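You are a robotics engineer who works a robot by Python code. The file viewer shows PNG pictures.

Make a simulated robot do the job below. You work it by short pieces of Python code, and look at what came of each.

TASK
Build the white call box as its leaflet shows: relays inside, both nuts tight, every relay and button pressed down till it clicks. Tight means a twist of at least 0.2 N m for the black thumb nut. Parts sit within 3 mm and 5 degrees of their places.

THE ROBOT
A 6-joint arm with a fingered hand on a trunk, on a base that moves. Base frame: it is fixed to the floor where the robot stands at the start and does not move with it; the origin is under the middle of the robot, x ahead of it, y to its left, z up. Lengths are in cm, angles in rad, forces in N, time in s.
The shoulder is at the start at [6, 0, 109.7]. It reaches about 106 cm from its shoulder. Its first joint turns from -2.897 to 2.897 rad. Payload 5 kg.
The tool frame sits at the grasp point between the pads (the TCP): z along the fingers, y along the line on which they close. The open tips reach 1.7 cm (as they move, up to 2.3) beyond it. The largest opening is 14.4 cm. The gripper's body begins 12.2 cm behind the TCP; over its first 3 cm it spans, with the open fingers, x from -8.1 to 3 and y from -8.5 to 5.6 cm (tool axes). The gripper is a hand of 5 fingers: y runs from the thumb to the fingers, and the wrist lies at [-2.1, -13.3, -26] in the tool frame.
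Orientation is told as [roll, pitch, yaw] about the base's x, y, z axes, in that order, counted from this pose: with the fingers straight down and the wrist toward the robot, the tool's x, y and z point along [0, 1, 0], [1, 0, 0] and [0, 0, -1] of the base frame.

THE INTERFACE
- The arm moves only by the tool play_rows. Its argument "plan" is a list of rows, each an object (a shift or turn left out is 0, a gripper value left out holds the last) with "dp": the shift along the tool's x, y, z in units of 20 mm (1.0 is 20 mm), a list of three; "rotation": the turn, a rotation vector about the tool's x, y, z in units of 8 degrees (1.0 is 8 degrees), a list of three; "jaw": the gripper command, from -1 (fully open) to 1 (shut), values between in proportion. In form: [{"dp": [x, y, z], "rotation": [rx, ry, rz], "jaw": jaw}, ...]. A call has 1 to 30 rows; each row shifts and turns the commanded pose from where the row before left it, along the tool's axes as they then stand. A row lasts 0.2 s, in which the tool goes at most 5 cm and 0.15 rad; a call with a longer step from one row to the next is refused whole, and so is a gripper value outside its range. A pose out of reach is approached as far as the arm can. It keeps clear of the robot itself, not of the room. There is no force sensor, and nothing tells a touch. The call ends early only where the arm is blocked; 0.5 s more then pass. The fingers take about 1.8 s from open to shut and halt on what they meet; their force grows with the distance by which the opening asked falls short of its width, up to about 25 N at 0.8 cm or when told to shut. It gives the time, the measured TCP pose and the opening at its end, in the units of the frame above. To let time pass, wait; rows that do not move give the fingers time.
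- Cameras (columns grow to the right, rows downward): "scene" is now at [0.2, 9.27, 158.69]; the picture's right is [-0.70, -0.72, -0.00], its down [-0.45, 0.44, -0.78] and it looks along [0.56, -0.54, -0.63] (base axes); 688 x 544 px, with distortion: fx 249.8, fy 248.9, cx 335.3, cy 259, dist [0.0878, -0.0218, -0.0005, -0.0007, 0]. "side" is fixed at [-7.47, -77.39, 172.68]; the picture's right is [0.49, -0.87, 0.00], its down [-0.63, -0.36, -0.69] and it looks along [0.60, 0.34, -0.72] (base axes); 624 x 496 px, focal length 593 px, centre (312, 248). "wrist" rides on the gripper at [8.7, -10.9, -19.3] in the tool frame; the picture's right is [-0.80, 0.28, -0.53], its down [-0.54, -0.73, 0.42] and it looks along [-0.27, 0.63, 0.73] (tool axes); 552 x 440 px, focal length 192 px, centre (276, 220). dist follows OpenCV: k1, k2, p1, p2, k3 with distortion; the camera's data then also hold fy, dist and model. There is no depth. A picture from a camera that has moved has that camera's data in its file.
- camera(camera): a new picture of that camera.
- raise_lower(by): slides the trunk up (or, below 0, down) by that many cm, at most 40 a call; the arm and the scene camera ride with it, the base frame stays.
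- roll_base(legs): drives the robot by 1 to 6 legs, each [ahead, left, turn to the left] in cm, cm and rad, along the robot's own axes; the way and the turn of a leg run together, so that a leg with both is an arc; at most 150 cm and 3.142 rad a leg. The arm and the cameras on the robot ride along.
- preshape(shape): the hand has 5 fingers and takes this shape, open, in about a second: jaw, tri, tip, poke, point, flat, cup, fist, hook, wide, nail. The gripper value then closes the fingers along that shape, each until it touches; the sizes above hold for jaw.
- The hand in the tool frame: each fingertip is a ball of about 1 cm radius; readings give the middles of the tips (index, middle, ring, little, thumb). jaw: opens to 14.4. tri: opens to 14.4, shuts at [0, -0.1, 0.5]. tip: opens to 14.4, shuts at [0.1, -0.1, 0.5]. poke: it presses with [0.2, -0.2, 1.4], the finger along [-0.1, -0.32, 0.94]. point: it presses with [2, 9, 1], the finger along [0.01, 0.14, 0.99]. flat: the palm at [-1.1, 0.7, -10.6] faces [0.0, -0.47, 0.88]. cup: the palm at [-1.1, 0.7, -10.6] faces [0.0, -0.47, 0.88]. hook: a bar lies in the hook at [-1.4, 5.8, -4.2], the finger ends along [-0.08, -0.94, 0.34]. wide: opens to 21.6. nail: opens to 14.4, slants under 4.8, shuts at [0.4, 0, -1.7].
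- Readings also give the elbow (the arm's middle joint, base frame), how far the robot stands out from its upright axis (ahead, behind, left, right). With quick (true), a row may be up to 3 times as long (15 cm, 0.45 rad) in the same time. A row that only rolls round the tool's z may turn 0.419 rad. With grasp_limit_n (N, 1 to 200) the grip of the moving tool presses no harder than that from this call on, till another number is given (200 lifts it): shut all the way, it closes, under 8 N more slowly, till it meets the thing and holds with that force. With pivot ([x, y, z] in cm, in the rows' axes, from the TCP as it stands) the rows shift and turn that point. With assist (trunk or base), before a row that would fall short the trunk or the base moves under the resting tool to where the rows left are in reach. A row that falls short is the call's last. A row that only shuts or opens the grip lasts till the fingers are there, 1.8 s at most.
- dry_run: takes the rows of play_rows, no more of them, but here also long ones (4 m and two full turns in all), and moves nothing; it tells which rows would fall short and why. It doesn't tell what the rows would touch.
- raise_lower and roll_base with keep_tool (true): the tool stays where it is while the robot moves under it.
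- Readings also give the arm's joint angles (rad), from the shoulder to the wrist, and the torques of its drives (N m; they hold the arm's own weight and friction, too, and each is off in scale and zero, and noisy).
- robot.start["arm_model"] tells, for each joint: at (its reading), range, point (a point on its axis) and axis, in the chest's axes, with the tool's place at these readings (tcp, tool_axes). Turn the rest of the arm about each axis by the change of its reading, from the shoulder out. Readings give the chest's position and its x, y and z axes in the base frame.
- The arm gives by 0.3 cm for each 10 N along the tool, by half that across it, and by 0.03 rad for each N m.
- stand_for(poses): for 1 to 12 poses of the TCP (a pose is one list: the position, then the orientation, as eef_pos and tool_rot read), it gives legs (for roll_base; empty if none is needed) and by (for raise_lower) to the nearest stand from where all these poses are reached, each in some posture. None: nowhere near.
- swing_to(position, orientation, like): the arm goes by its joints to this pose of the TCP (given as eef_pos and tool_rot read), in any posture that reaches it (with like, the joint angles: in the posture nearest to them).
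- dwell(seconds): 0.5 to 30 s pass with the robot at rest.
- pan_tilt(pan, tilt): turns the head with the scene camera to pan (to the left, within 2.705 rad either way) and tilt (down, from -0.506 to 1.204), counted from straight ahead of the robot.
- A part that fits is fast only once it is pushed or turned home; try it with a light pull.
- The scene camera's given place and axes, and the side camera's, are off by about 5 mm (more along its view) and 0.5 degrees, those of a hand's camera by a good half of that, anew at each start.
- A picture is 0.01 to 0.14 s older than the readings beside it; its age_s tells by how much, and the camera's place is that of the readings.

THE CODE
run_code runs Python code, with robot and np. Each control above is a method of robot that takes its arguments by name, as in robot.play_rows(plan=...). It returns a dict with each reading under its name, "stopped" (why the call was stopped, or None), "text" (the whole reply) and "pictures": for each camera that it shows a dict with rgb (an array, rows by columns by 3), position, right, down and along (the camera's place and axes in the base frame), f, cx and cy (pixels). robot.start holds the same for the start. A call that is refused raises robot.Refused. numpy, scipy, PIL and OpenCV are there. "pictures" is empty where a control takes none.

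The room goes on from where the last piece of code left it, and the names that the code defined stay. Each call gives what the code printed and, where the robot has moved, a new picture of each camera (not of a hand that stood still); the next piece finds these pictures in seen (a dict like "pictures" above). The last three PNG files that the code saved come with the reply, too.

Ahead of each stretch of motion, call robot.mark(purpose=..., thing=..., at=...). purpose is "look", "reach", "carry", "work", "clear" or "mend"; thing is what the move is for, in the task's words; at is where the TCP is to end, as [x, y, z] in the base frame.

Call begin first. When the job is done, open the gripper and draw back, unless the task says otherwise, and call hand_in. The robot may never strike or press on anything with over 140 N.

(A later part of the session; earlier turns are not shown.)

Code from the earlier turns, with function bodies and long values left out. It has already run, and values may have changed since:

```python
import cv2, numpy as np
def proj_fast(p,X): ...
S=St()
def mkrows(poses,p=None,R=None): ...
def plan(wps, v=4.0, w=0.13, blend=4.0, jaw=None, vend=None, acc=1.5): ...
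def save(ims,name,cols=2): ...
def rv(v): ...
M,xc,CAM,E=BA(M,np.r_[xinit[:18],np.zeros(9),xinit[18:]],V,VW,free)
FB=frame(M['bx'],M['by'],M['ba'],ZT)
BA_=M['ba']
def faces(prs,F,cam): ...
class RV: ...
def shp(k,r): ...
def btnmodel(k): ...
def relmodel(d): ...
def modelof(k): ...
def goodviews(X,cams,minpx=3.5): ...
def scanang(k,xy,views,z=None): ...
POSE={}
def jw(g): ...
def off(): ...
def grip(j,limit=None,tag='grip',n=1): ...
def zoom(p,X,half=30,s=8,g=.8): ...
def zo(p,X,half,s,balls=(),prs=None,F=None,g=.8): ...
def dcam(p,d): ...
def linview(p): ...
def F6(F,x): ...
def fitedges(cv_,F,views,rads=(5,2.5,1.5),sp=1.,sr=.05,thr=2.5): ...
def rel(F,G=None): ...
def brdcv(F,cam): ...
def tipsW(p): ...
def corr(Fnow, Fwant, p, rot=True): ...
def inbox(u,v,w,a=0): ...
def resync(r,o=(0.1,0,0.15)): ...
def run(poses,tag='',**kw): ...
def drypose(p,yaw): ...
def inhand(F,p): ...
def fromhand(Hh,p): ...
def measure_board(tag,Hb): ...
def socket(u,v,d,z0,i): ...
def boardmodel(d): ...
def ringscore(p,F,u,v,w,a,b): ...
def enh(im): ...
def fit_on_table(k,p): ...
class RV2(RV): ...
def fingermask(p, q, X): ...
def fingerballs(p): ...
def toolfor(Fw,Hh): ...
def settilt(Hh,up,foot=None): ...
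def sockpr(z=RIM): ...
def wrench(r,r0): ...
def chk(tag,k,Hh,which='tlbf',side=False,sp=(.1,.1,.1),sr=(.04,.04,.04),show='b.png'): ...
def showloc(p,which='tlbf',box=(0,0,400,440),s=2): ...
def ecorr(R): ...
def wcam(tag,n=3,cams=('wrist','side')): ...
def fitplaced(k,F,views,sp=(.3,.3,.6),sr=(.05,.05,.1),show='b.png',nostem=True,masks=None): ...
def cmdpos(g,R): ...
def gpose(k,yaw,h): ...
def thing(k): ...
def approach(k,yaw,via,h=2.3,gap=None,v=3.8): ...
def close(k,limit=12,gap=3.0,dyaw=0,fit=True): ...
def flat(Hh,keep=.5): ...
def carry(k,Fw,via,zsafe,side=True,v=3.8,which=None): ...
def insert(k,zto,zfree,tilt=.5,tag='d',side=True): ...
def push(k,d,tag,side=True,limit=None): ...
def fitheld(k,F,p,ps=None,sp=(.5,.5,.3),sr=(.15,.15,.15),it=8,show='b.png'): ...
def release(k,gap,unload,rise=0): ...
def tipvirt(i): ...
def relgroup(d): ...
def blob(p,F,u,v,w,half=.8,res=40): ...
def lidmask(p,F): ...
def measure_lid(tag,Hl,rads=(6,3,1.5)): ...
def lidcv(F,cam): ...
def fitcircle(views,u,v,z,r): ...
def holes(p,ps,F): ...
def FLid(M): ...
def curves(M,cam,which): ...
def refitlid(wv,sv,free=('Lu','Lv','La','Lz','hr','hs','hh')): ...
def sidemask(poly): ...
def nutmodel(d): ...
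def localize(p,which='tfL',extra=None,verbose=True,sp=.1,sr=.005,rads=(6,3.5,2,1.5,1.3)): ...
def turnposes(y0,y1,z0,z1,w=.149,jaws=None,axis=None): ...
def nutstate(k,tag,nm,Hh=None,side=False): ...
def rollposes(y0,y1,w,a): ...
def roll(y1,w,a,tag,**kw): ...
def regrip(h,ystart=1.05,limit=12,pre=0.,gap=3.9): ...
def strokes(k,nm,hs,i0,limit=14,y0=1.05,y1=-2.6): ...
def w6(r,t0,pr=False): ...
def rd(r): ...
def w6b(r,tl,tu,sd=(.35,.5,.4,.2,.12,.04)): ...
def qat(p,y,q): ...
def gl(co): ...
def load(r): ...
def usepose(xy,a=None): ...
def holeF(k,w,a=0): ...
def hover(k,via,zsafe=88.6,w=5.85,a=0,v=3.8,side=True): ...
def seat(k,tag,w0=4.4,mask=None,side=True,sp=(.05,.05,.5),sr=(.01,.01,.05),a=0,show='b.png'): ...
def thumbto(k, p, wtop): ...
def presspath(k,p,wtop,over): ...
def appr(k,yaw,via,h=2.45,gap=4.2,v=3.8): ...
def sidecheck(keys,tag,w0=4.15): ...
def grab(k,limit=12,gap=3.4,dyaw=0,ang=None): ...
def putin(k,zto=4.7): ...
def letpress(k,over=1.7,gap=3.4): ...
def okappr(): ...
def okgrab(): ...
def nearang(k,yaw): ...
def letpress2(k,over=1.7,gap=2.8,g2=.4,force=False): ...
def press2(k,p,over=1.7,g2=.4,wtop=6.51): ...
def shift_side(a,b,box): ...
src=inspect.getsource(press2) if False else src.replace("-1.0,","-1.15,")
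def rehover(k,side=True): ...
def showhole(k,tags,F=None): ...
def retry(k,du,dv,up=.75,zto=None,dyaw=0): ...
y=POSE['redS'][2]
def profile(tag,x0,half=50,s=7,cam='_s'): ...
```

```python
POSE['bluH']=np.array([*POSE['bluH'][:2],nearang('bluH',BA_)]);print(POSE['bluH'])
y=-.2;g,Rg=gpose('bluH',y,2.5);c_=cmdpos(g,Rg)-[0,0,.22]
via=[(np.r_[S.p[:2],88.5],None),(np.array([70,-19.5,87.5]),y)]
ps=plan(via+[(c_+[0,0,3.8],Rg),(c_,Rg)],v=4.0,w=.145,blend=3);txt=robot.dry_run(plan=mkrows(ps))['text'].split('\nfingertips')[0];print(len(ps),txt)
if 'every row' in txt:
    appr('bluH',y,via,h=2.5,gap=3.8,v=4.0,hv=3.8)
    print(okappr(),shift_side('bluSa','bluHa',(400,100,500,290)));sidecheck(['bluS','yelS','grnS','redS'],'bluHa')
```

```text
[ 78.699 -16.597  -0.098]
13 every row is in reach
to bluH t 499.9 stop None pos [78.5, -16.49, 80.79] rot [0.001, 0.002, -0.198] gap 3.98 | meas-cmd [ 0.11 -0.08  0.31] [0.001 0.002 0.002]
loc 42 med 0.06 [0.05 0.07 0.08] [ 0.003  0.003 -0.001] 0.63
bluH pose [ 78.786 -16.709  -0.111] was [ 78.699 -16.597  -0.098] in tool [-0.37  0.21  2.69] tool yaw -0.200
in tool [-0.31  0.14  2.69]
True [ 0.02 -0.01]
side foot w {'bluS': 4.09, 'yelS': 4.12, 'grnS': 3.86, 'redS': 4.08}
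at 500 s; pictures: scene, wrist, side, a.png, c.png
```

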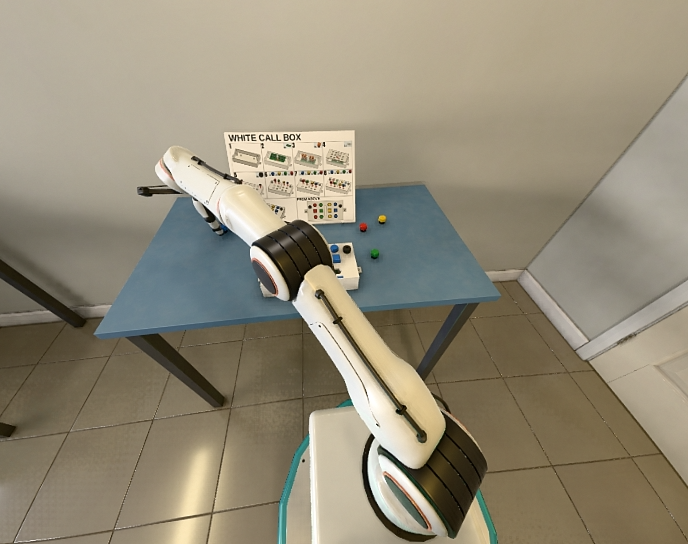

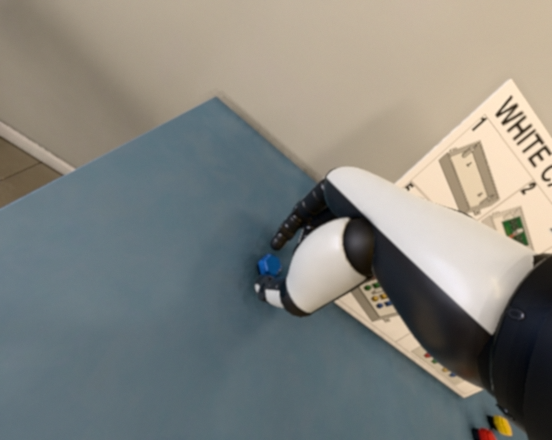

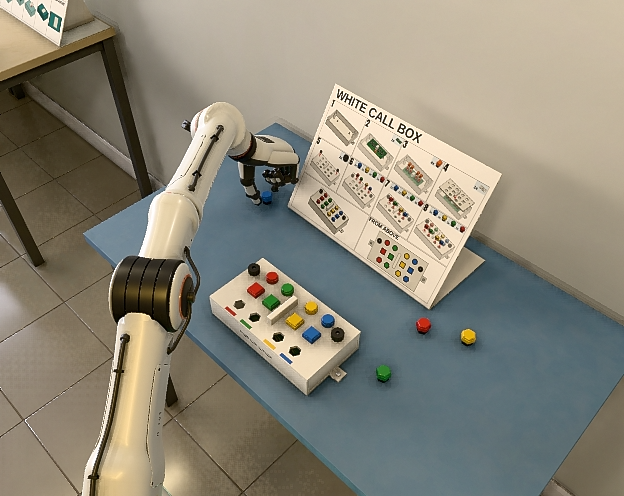

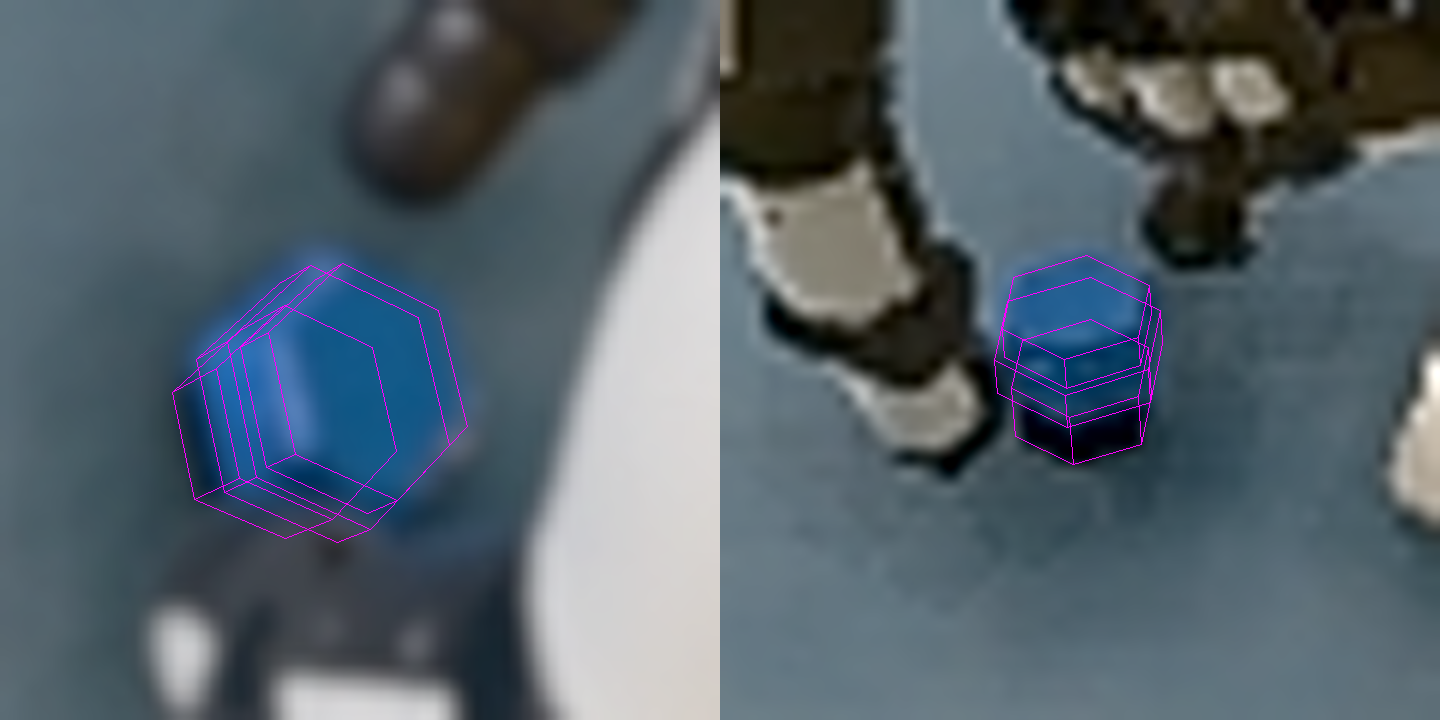

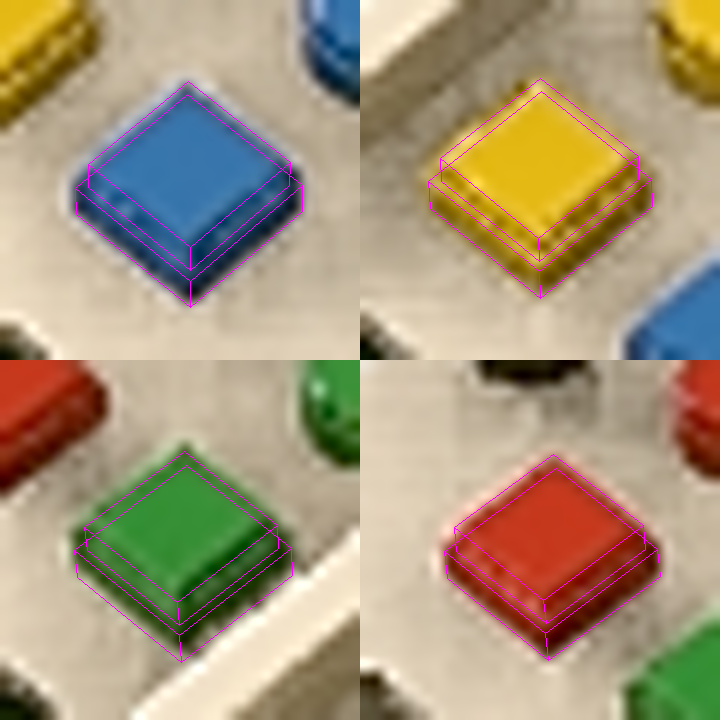

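```python
F=grab('bluH',ang=-.103,gap=3.3)
print(drypose(holeF('bluH',7.1)[1],BA_-.1)[:200])
if okgrab(): hover('bluH',[(np.array([72.5,-19.5,88.7]),None)],zsafe=88.8,w=5.85,v=4.3,side=False)
```

```text
close t 501.7 stop None pos [78.34, -16.67, 80.52] rot [0.001, 0.002, -0.198] gap 2.15 | meas-cmd [ 0.17 -0.07  0.23] [0.001 0.002 0.002]
[0.07, 2.0, 0.57] [0.1, -2.09, 0.38]
loc 42 med 0.07 [ 0.02 -0.02  0.09] [ 0.002  0.003 -0.003] 0.62
bluH held: foot in tool [-0.05  0.45  2.47] up in tool [ 0.003 -0.004 -1.   ] rms 0.0137 views 1
 H [-0.02  0.42  2.47] yaw in hand -1.462
every row is in reach
carry t 505.4 stop None pos [42.49, -45.34, 86.63] rot [0.001, 0.003, -0.369] gap 2.1 | meas-cmd [ 0.01 -0.03  0.31] [-0.003  0.    -0.003]
[0.07, 2.0, 0.57] [0.1, -2.09, 0.38]
loc 186 med 0.08 [-0.03 -0.11 -0.02] [ 0.002 -0.001 -0.   ] 0.62
bluH held: foot in tool [-0.02  0.45  2.4 ] up in tool [-0.003 -0.001 -1.   ] rms 0.0181 views 1
 old [ 7.57 -4.3   5.92] up [ 0.    -0.001] yaw -0.002 
 new [ 7.57 -4.27  5.98] up [0.007 0.002] yaw -0.027
 error (u,v) [-0.05 -0.02]
at 505 s; pictures: scene, wrist, side, b.png
```

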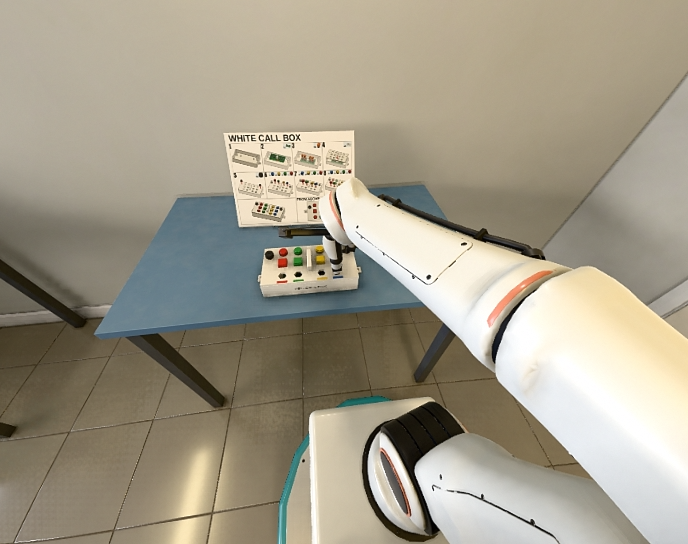

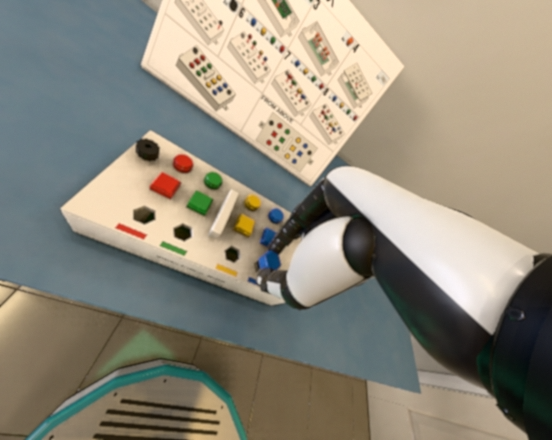

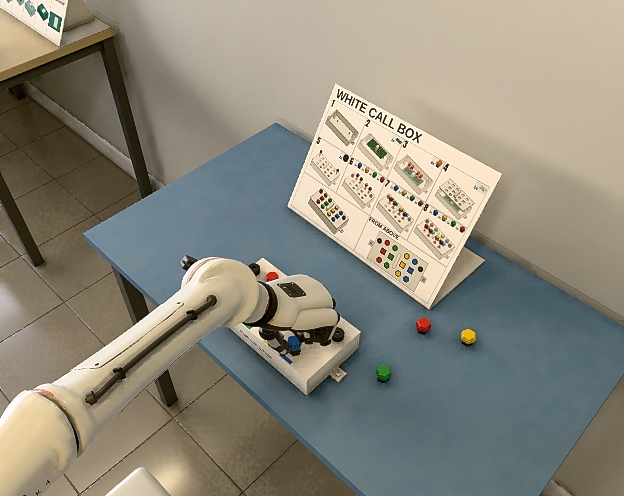

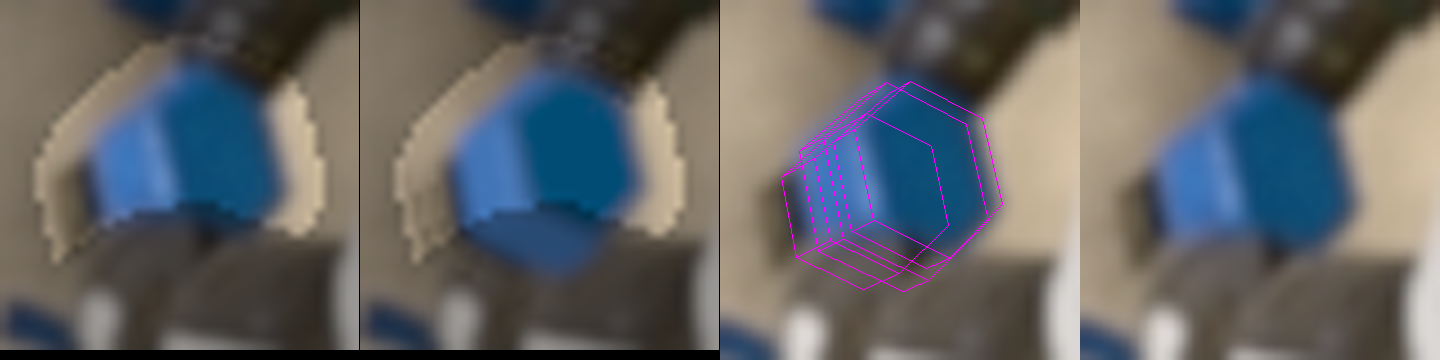

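```python
Fa=S.F;rehover('bluH')
if np.linalg.norm((S.F[1]-Fa[1])[:2])<.12:
    if putin('bluH',4.7): letpress2('bluH',gap=3.05)
```

```text
loc 186 med 0.08 [-0.03 -0.11 -0.02] [ 0.002 -0.001 -0.   ] 0.62
bluH held: foot in tool [-0.02  0.4   2.37] up in tool [-0. -0. -1.] rms 0.0186 views 2
 old [ 7.57 -4.3   5.92] up [ 0. -0.] yaw -0.002 
 new [ 7.56 -4.32  6.02] up [0.005 0.003] yaw -0.037
 error (u,v) [-0.06 -0.07]
insert t 507.3 stop None pos [42.6, -45.4, 85.26] rot [0.008, 0.003, -0.332] gap 2.1 | meas-cmd [ 0.07 -0.01  0.26] [ 0.004 -0.002 -0.003]
F [-0.3 -1.3  0. ] [0.07, 2.0, 0.57]
loc 168 med 0.06 [ 0.12 -0.05 -0.02] [0.001 0.    0.004] 0.64
bluH held: foot in tool [0.01 0.36 2.29] up in tool [-0.035  0.013 -0.999] rms 0.0173 views 2
 old [ 7.57 -4.23  4.72] up [0.01  0.003] yaw -0.000 
 new [ 7.54 -4.26  4.8 ] up [0.046 0.014] yaw -0.015
inserted 0.0 4.8
open t 508.8 stop None pos [42.57, -45.3, 85.25] rot [0.008, 0.005, -0.332] gap 2.83 | meas-cmd [0.04 0.09 0.25] [ 0.005 -0.    -0.003]
[0.01, 2.2, 0.59] [0.02, -2.51, 0.36]
loc 166 med 0.07 [-0.07 -0.13 -0.04] [ 0.002 -0.     0.001] 0.62
bluH foot w [4.25, 4.11]
press t 511.8 stop None pos [43.93, -45.63, 86.35] rot [0.015, 0.0, -0.33] gap 0.16 | meas-cmd [0.2  0.17 1.8 ] [ 0.01  -0.007 -0.001]
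press force [-1.8 -0.3 26.5] [0.17, 1.18, 0.61] [-0.09, -1.01, 0.4]
loc 184 med 0.07 [-0.05 -0.02  0.1 ] [-0.001 -0.001  0.002] 0.61
bluH foot w [3.97, 4.05]
thumb tcp z 86.38 (seated: 86.4)
at 512 s; pictures: scene, wrist, side, b.png, c.png, a.png
```

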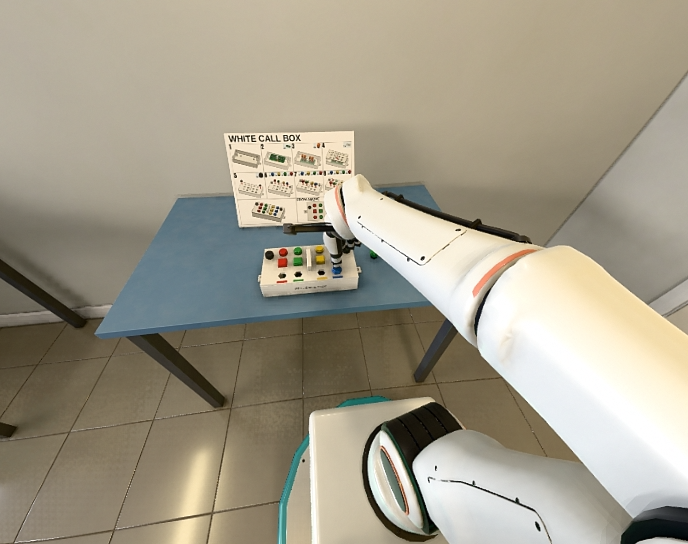

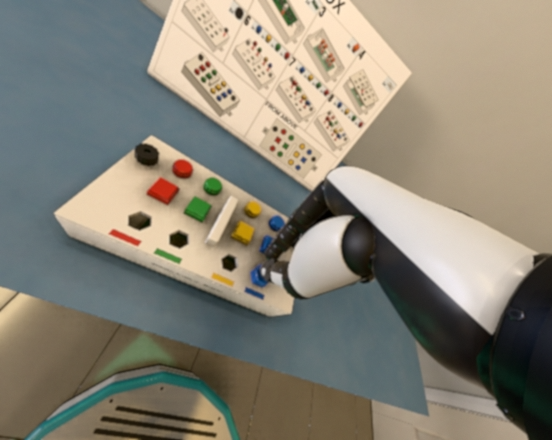

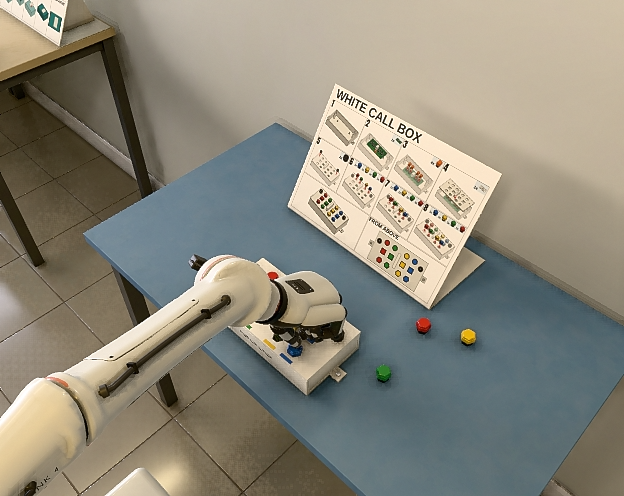

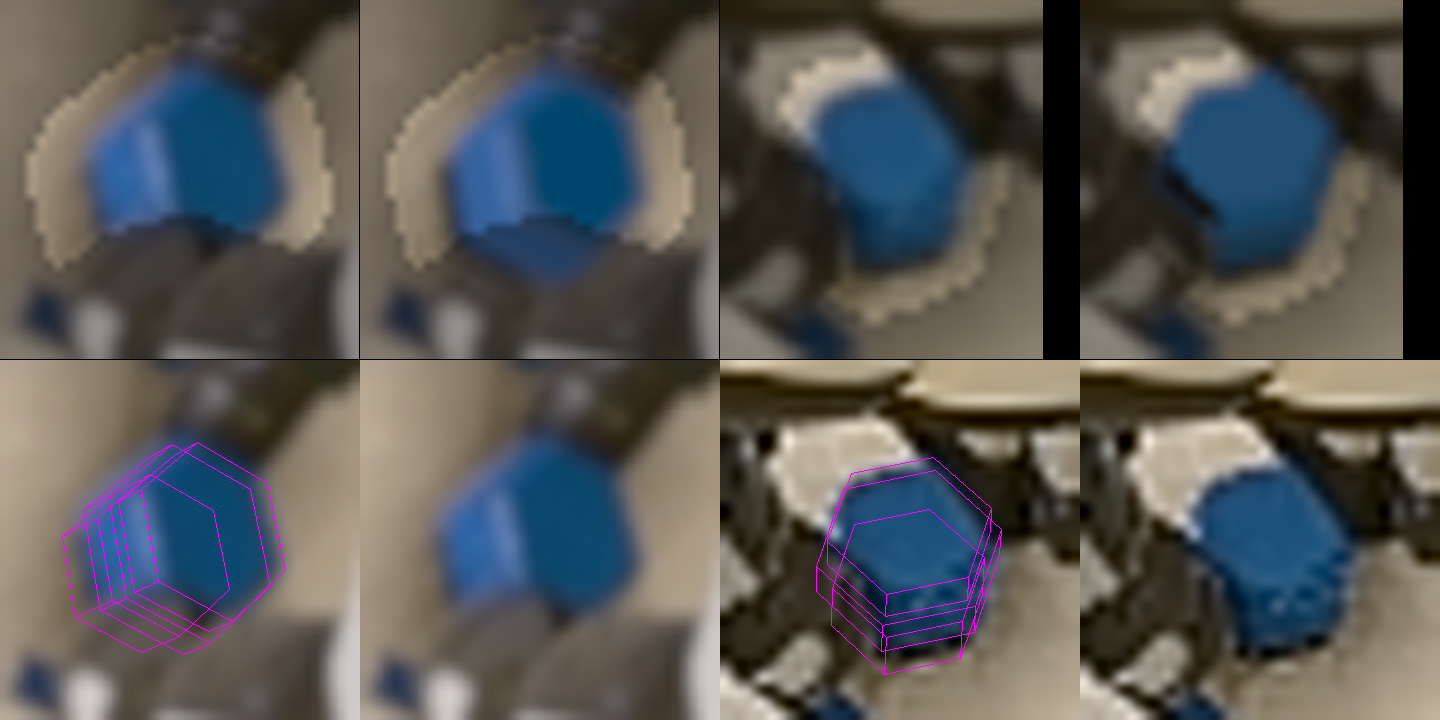

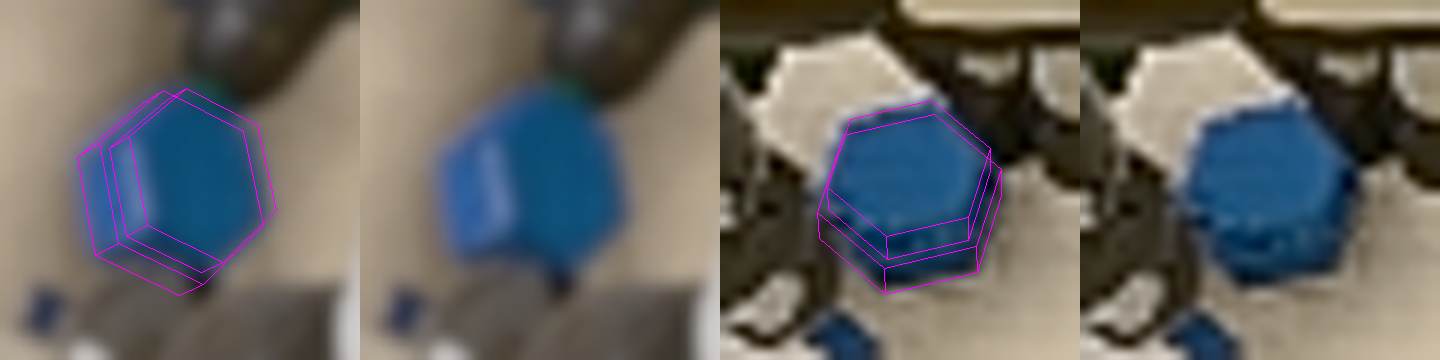

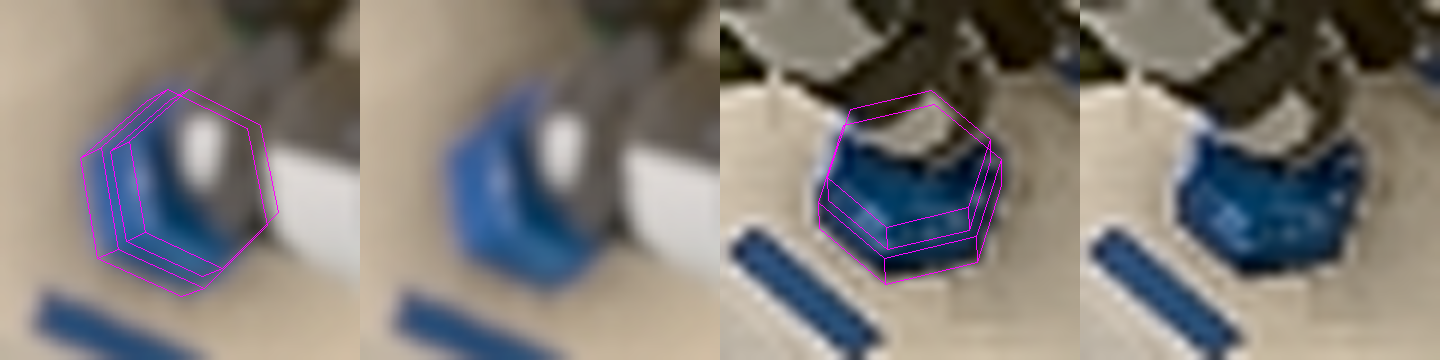

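```python
src=src.replace("-1.15,","-0.95,");exec(src)
POSE['yelH']=np.array([*POSE['yelH'][:2],nearang('yelH',BA_)]);y=POSE['yelH'][2];print(POSE['yelH'])
appr('yelH',y,[(np.r_[S.p[:2],88.5],None),(np.array([57,-63,88.3]),y)],h=2.52,gap=4.0,v=4.2)
if okappr():
    F=grab('yelH',ang=y,gap=3.3)
    if okgrab(): hover('yelH',[(np.array([57,-62,88.8]),None)],zsafe=88.8,w=5.85,v=4.2)
```

```text
[ 63.901 -71.085  -0.145]
to yelH t 514.8 stop None pos [63.65, -71.07, 80.74] rot [0.006, 0.002, -0.149] gap 3.91 | meas-cmd [ 0.06 -0.18  0.24] [ 0.006  0.001 -0.004]
loc 48 med 0.05 [ 0.09  0.01 -0.02] [-0.    -0.     0.001] 0.62
yelH pose [ 63.857 -71.063  -0.142] was [ 63.901 -71.085  -0.145] in tool [-0.08  0.21  2.65] tool yaw -0.147
in tool [-0.09  0.24  2.65]
close t 516.5 stop None pos [63.6, -71.05, 80.69] rot [0.004, 0.002, -0.149] gap 2.14 | meas-cmd [ 0.09 -0.16  0.33] [ 0.004  0.001 -0.004]
[0.08, 1.93, 0.55] [0.09, -2.28, 0.43]
loc 49 med 0.05 [-0.    0.    0.09] [-0.001 -0.001  0.001] 0.62
yelH held: foot in tool [-0.15  0.37  2.48] up in tool [ 0.003  0.001 -1.   ] rms 0.0172 views 1
 H [-0.12  0.32  2.48] yaw in hand -1.573
carry t 519.8 stop None pos [43.74, -41.04, 86.66] rot [0.005, -0.005, -0.256] gap 2.1 | meas-cmd [0.04 0.04 0.33] [ 0.001 -0.004 -0.001]
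[0.08, 1.93, 0.55] [0.09, -2.28, 0.43]
loc 158 med 0.06 [-0.03 -0.08 -0.  ] [ 0.003 -0.001  0.001] 0.65
yelH held: foot in tool [-0.07  0.32  2.44] up in tool [-0.01   0.012 -1.   ] rms 0.0179 views 2
 old [ 3.14 -4.34  5.99] up [ 0.004 -0.003] yaw 0.001 
 new [ 3.1  -4.34  6.03] up [0.017 0.008] yaw -0.023
 error (u,v) [-0.22 -0.08]
at 520 s; pictures: scene, wrist, side, a.png, b.png
```

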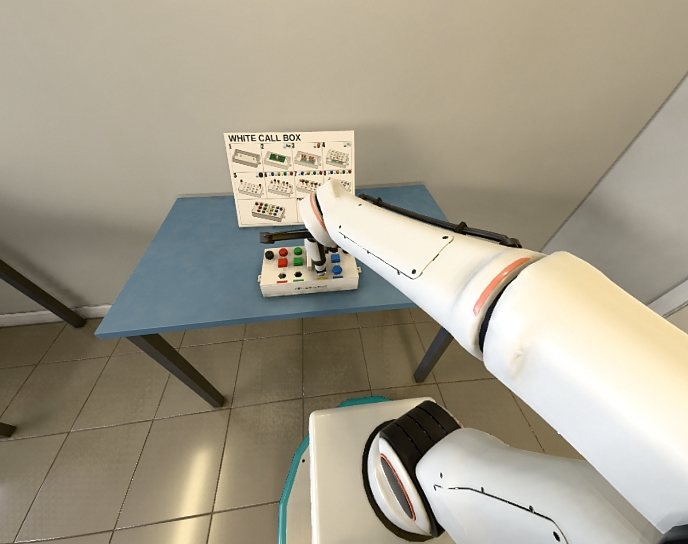

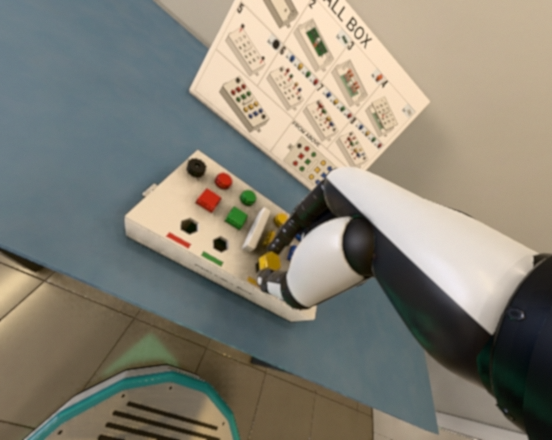

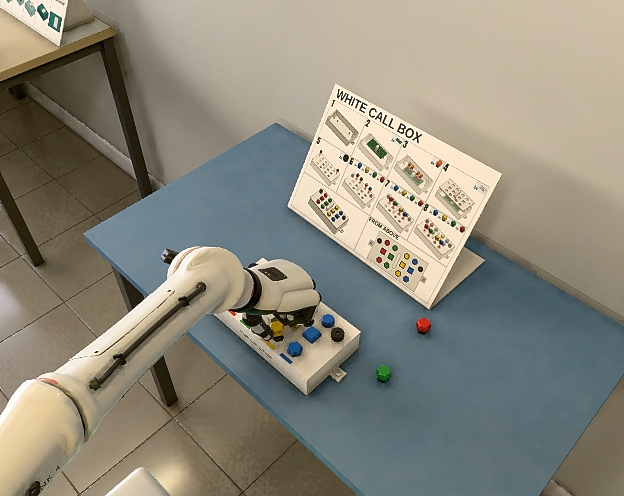

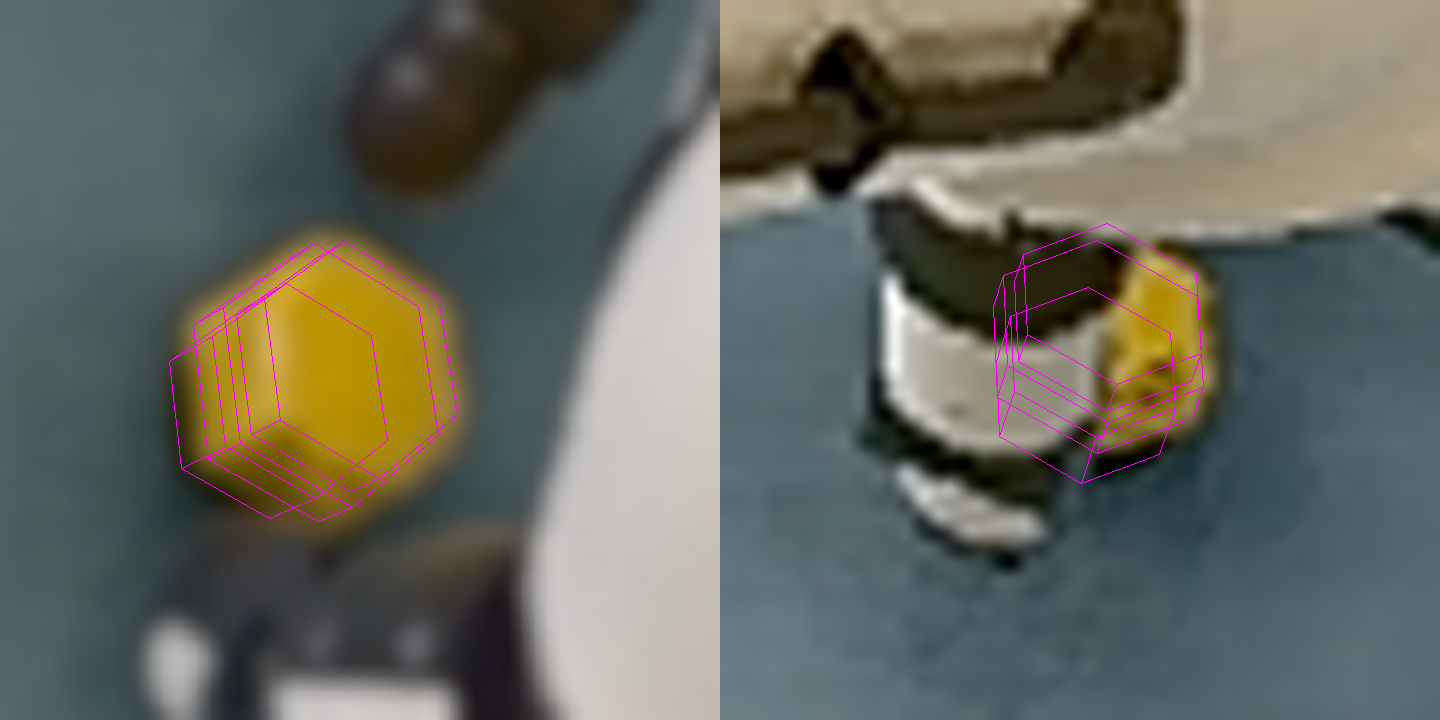

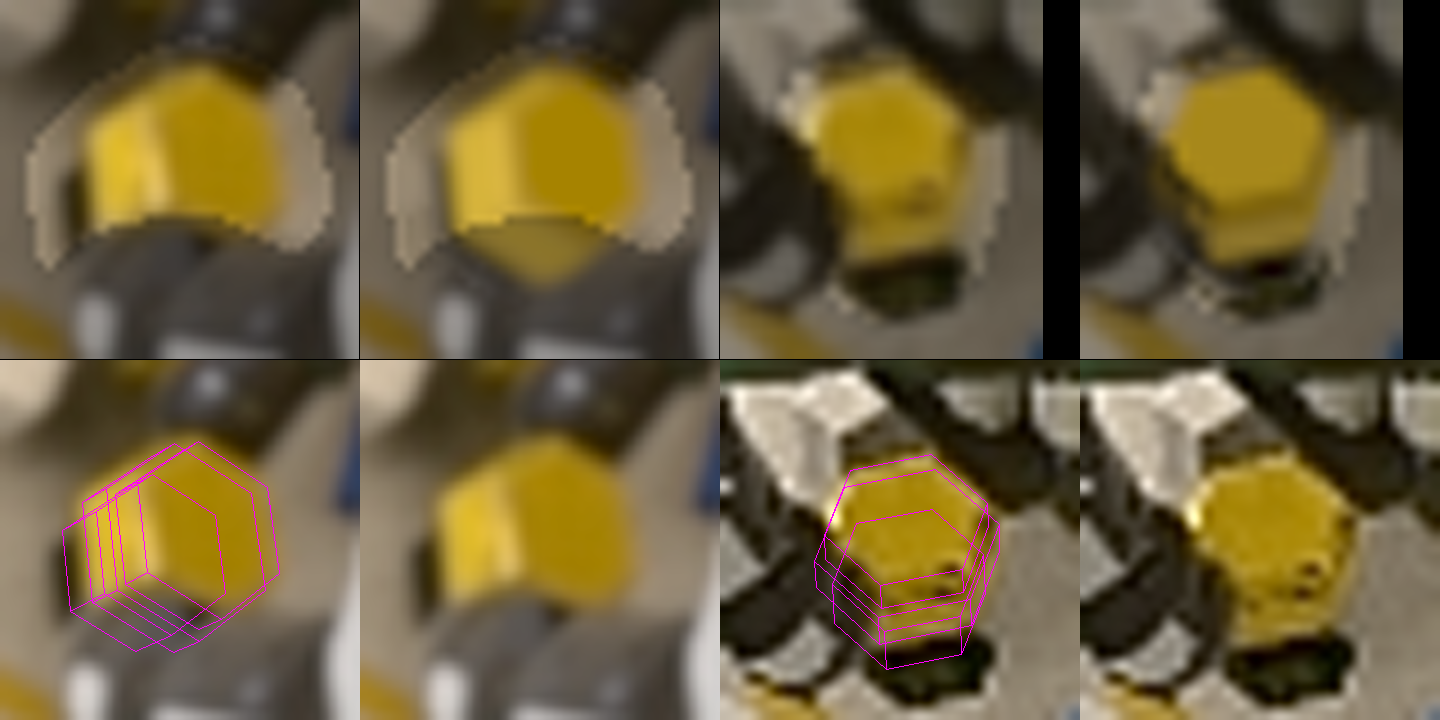

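```python
S.F=(rv([0,0,.01])@S.F[0],S.F[1]+FB[0]@[.02,.06,0])
if putin('yelH',4.72): letpress2('yelH',gap=3.1)
```

```text
insert t 521.3 stop None pos [43.69, -41.31, 85.47] rot [0.005, -0.004, -0.245] gap 2.11 | meas-cmd [ 0.03 -0.03  0.46] [ 0.001 -0.003 -0.003]
F [ 1.3 -0.6 -1.6] [0.08, 1.93, 0.55]
loc 153 med 0.08 [-0.02 -0.1  -0.05] [0.001 0.001 0.003] 0.64
yelH held: foot in tool [0.02 0.3  2.38] up in tool [-0.024  0.018 -1.   ] rms 0.0153 views 2
 old [ 3.35 -4.28  4.78] up [0.016 0.01 ] yaw -0.014 
 new [ 3.26 -4.3   4.84] up [0.03  0.015] yaw -0.010
inserted -1.6 4.84
open t 522.8 stop None pos [43.45, -41.23, 85.4] rot [0.005, -0.003, -0.243] gap 3.1 | meas-cmd [-0.21  0.05  0.39] [ 0.002 -0.002 -0.001]
[0.1, 2.2, 0.49] [0.15, -2.56, 0.38]
loc 153 med 0.08 [ 0.02 -0.01 -0.1 ] [ 0.001 -0.     0.002] 0.64
yelH foot w [4.27, 4.29]
press t 525.7 stop None pos [44.74, -41.48, 86.43] rot [0.013, -0.004, -0.243] gap 0.33 | meas-cmd [0.1  0.05 1.98] [ 0.009 -0.005 -0.001]
press force [-2.4 -1.7 25.6] [0.12, 1.25, 0.63] [-0.13, -1.23, 0.45]
loc 167 med 0.08 [-0.29 -0.03 -0.05] [0.002 0.001 0.001] 0.65
yelH foot w [4.19, 3.97]
thumb tcp z 86.44 (seated: 86.4)
at 526 s; pictures: scene, wrist, side, b.png, c.png, a.png
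```

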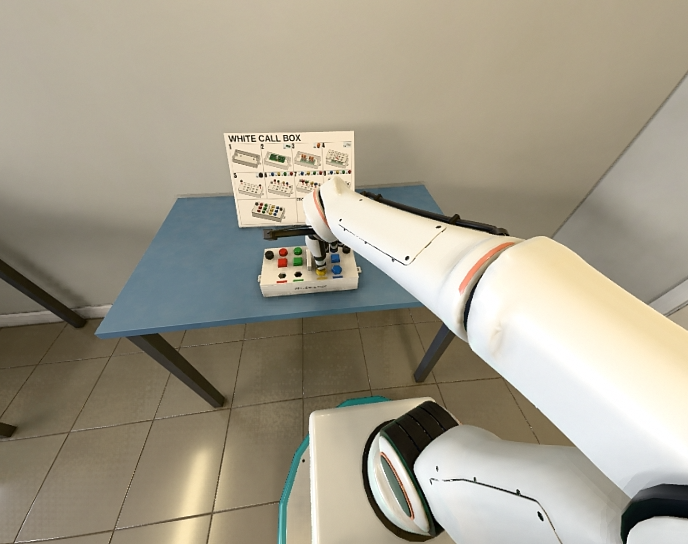

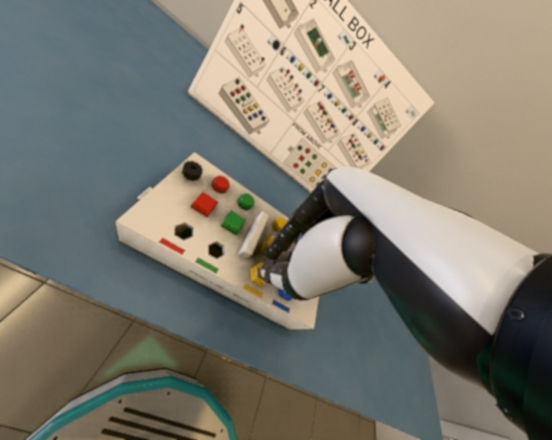

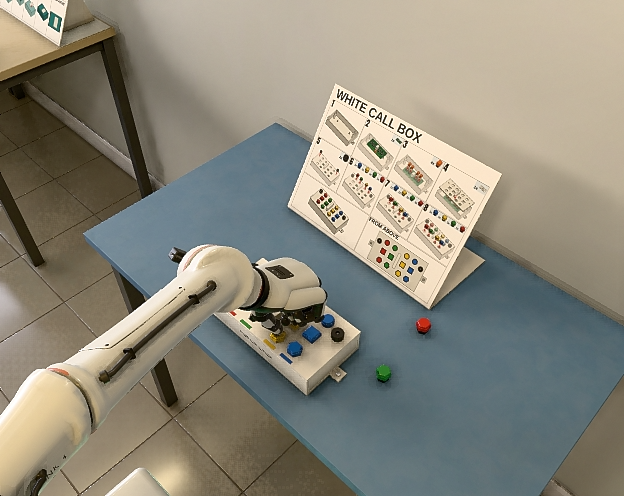

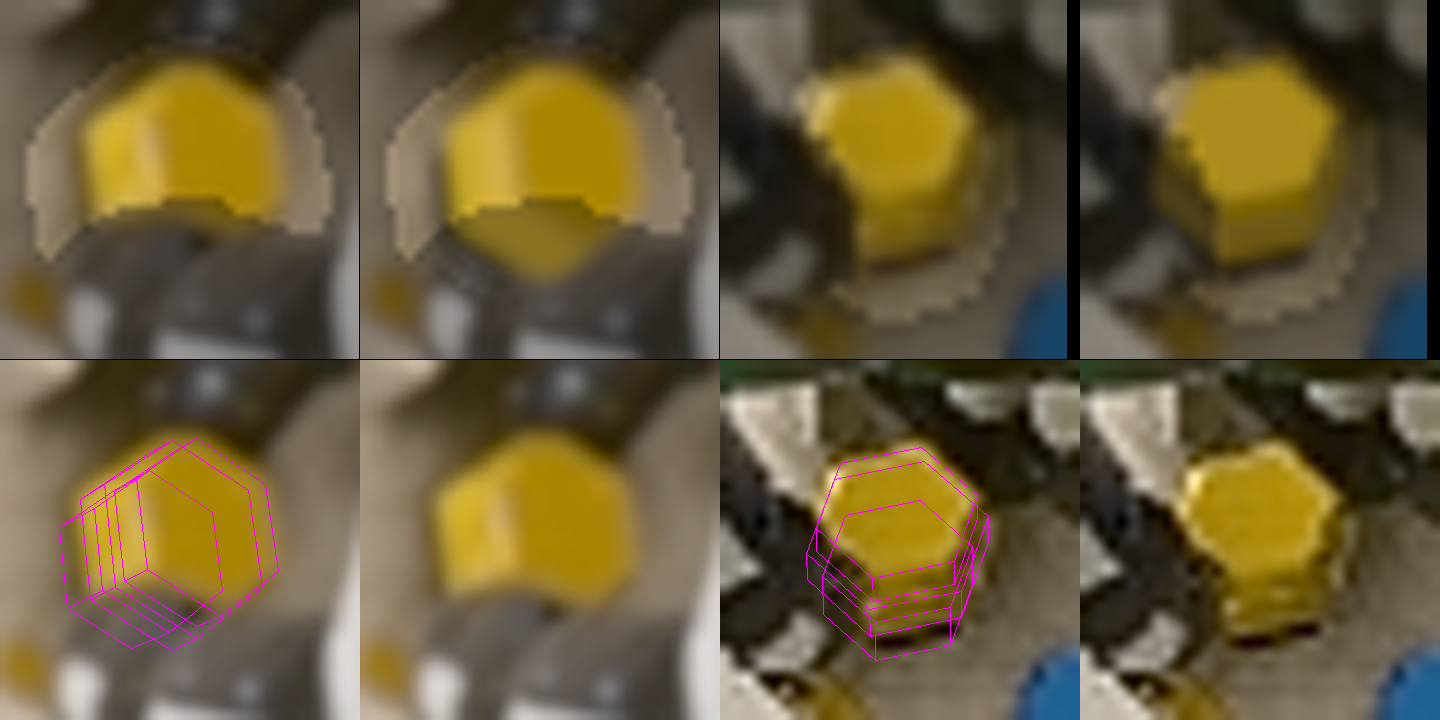

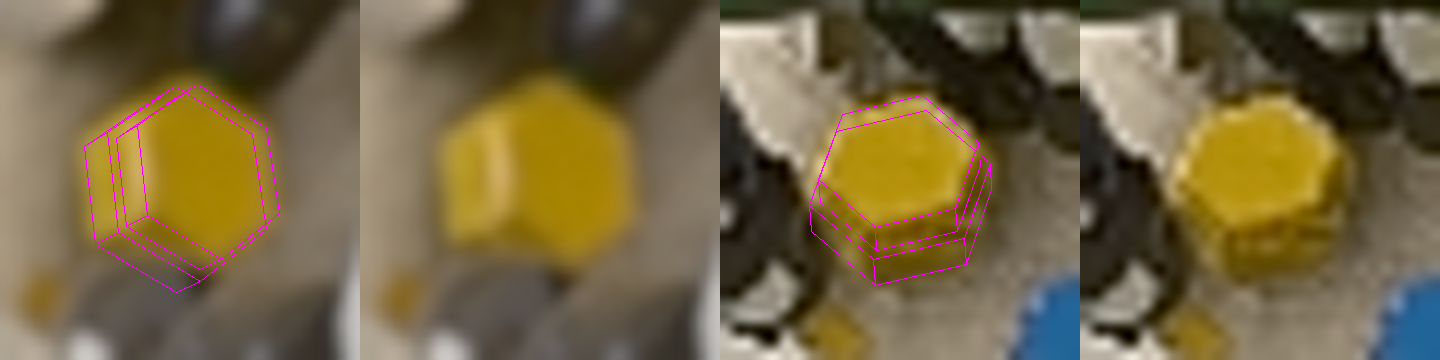

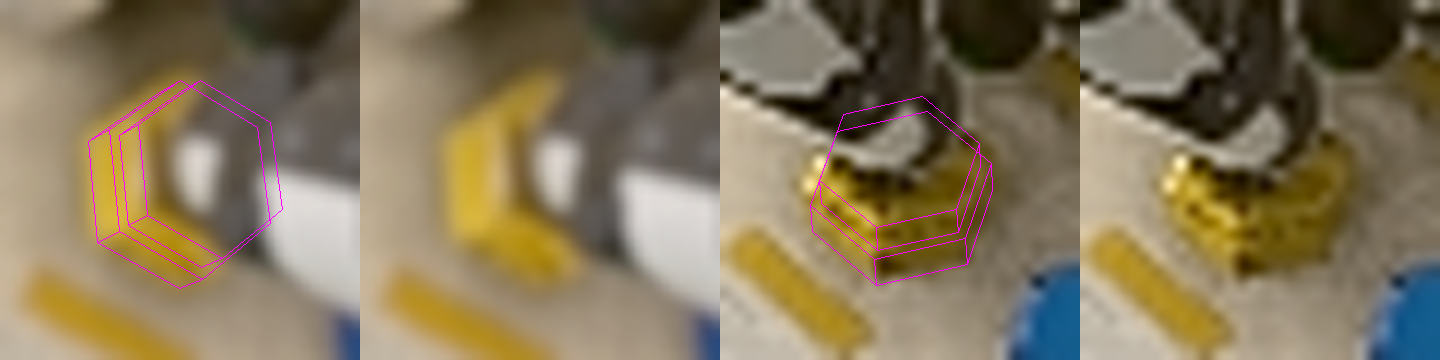

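```python
POSE['grnH']=np.array([*POSE['grnH'][:2],nearang('grnH',BA_)]);y=POSE['grnH'][2];print(POSE['grnH'])
appr('grnH',y,[(np.r_[S.p[:2],88.5],None),(np.array([48,-58.3,88.4]),y-.04)],h=2.52,gap=4.0,v=4.2)
if okappr():
    F=grab('grnH',ang=y,gap=3.3)
    if okgrab(): hover('grnH',[(np.array([48.2,-58.6,88.9]),None)],zsafe=88.9,w=5.85,v=4.2)
```

```text
[ 48.803 -60.414   0.107]
to grnH t 528.3 stop None pos [48.61, -60.3, 80.83] rot [-0.001, 0.001, 0.108] gap 3.75 | meas-cmd [ 0.1  -0.1   0.33] [-0.001  0.001  0.001]
loc 138 med 0.08 [-0.01  0.06  0.14] [0.001 0.002 0.002] 0.67
grnH pose [ 48.798 -60.466   0.167] was [ 48.803 -60.414   0.107] in tool [-0.12  0.21  2.54] tool yaw 0.108
in tool [-0.08  0.22  2.54]
close t 530.0 stop None pos [48.4, -60.18, 80.76] rot [-0.001, 0.001, 0.108] gap 2.23 | meas-cmd [-0.    0.03  0.28] [-0.001  0.001  0.001]
[0.14, 1.95, 0.46] [-0.04, -2.07, 0.4]
loc 139 med 0.08 [ 0.08 -0.09  0.07] [0.    0.001 0.001] 0.67
grnH held: foot in tool [-0.11  0.3   2.59] up in tool [-0. -0. -1.] rms 0.0087 views 1
 H [-0.08  0.34  2.59] yaw in hand -1.577
carry t 532.8 stop None pos [45.39, -34.85, 86.71] rot [0.002, -0.001, -0.248] gap 2.23 | meas-cmd [0.09 0.05 0.27] [ 0.002 -0.002  0.003]
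[0.14, 1.95, 0.46] [-0.04, -2.07, 0.4]
loc 165 med 0.08 [ 0.   -0.06 -0.01] [ 0.003 -0.001  0.003] 0.67
grnH held: foot in tool [-0.12  0.32  2.6 ] up in tool [-0.008  0.002 -1.   ] rms 0.0167 views 2
 old [-3.22 -4.29  6.03] up [0.006 0.   ] yaw 0.005 
 new [-3.17 -4.31  6.02] up [0.013 0.002] yaw 0.011
 error (u,v) [-0.07 -0.04]
at 533 s; pictures: scene, wrist, side, a.png, b.png
```

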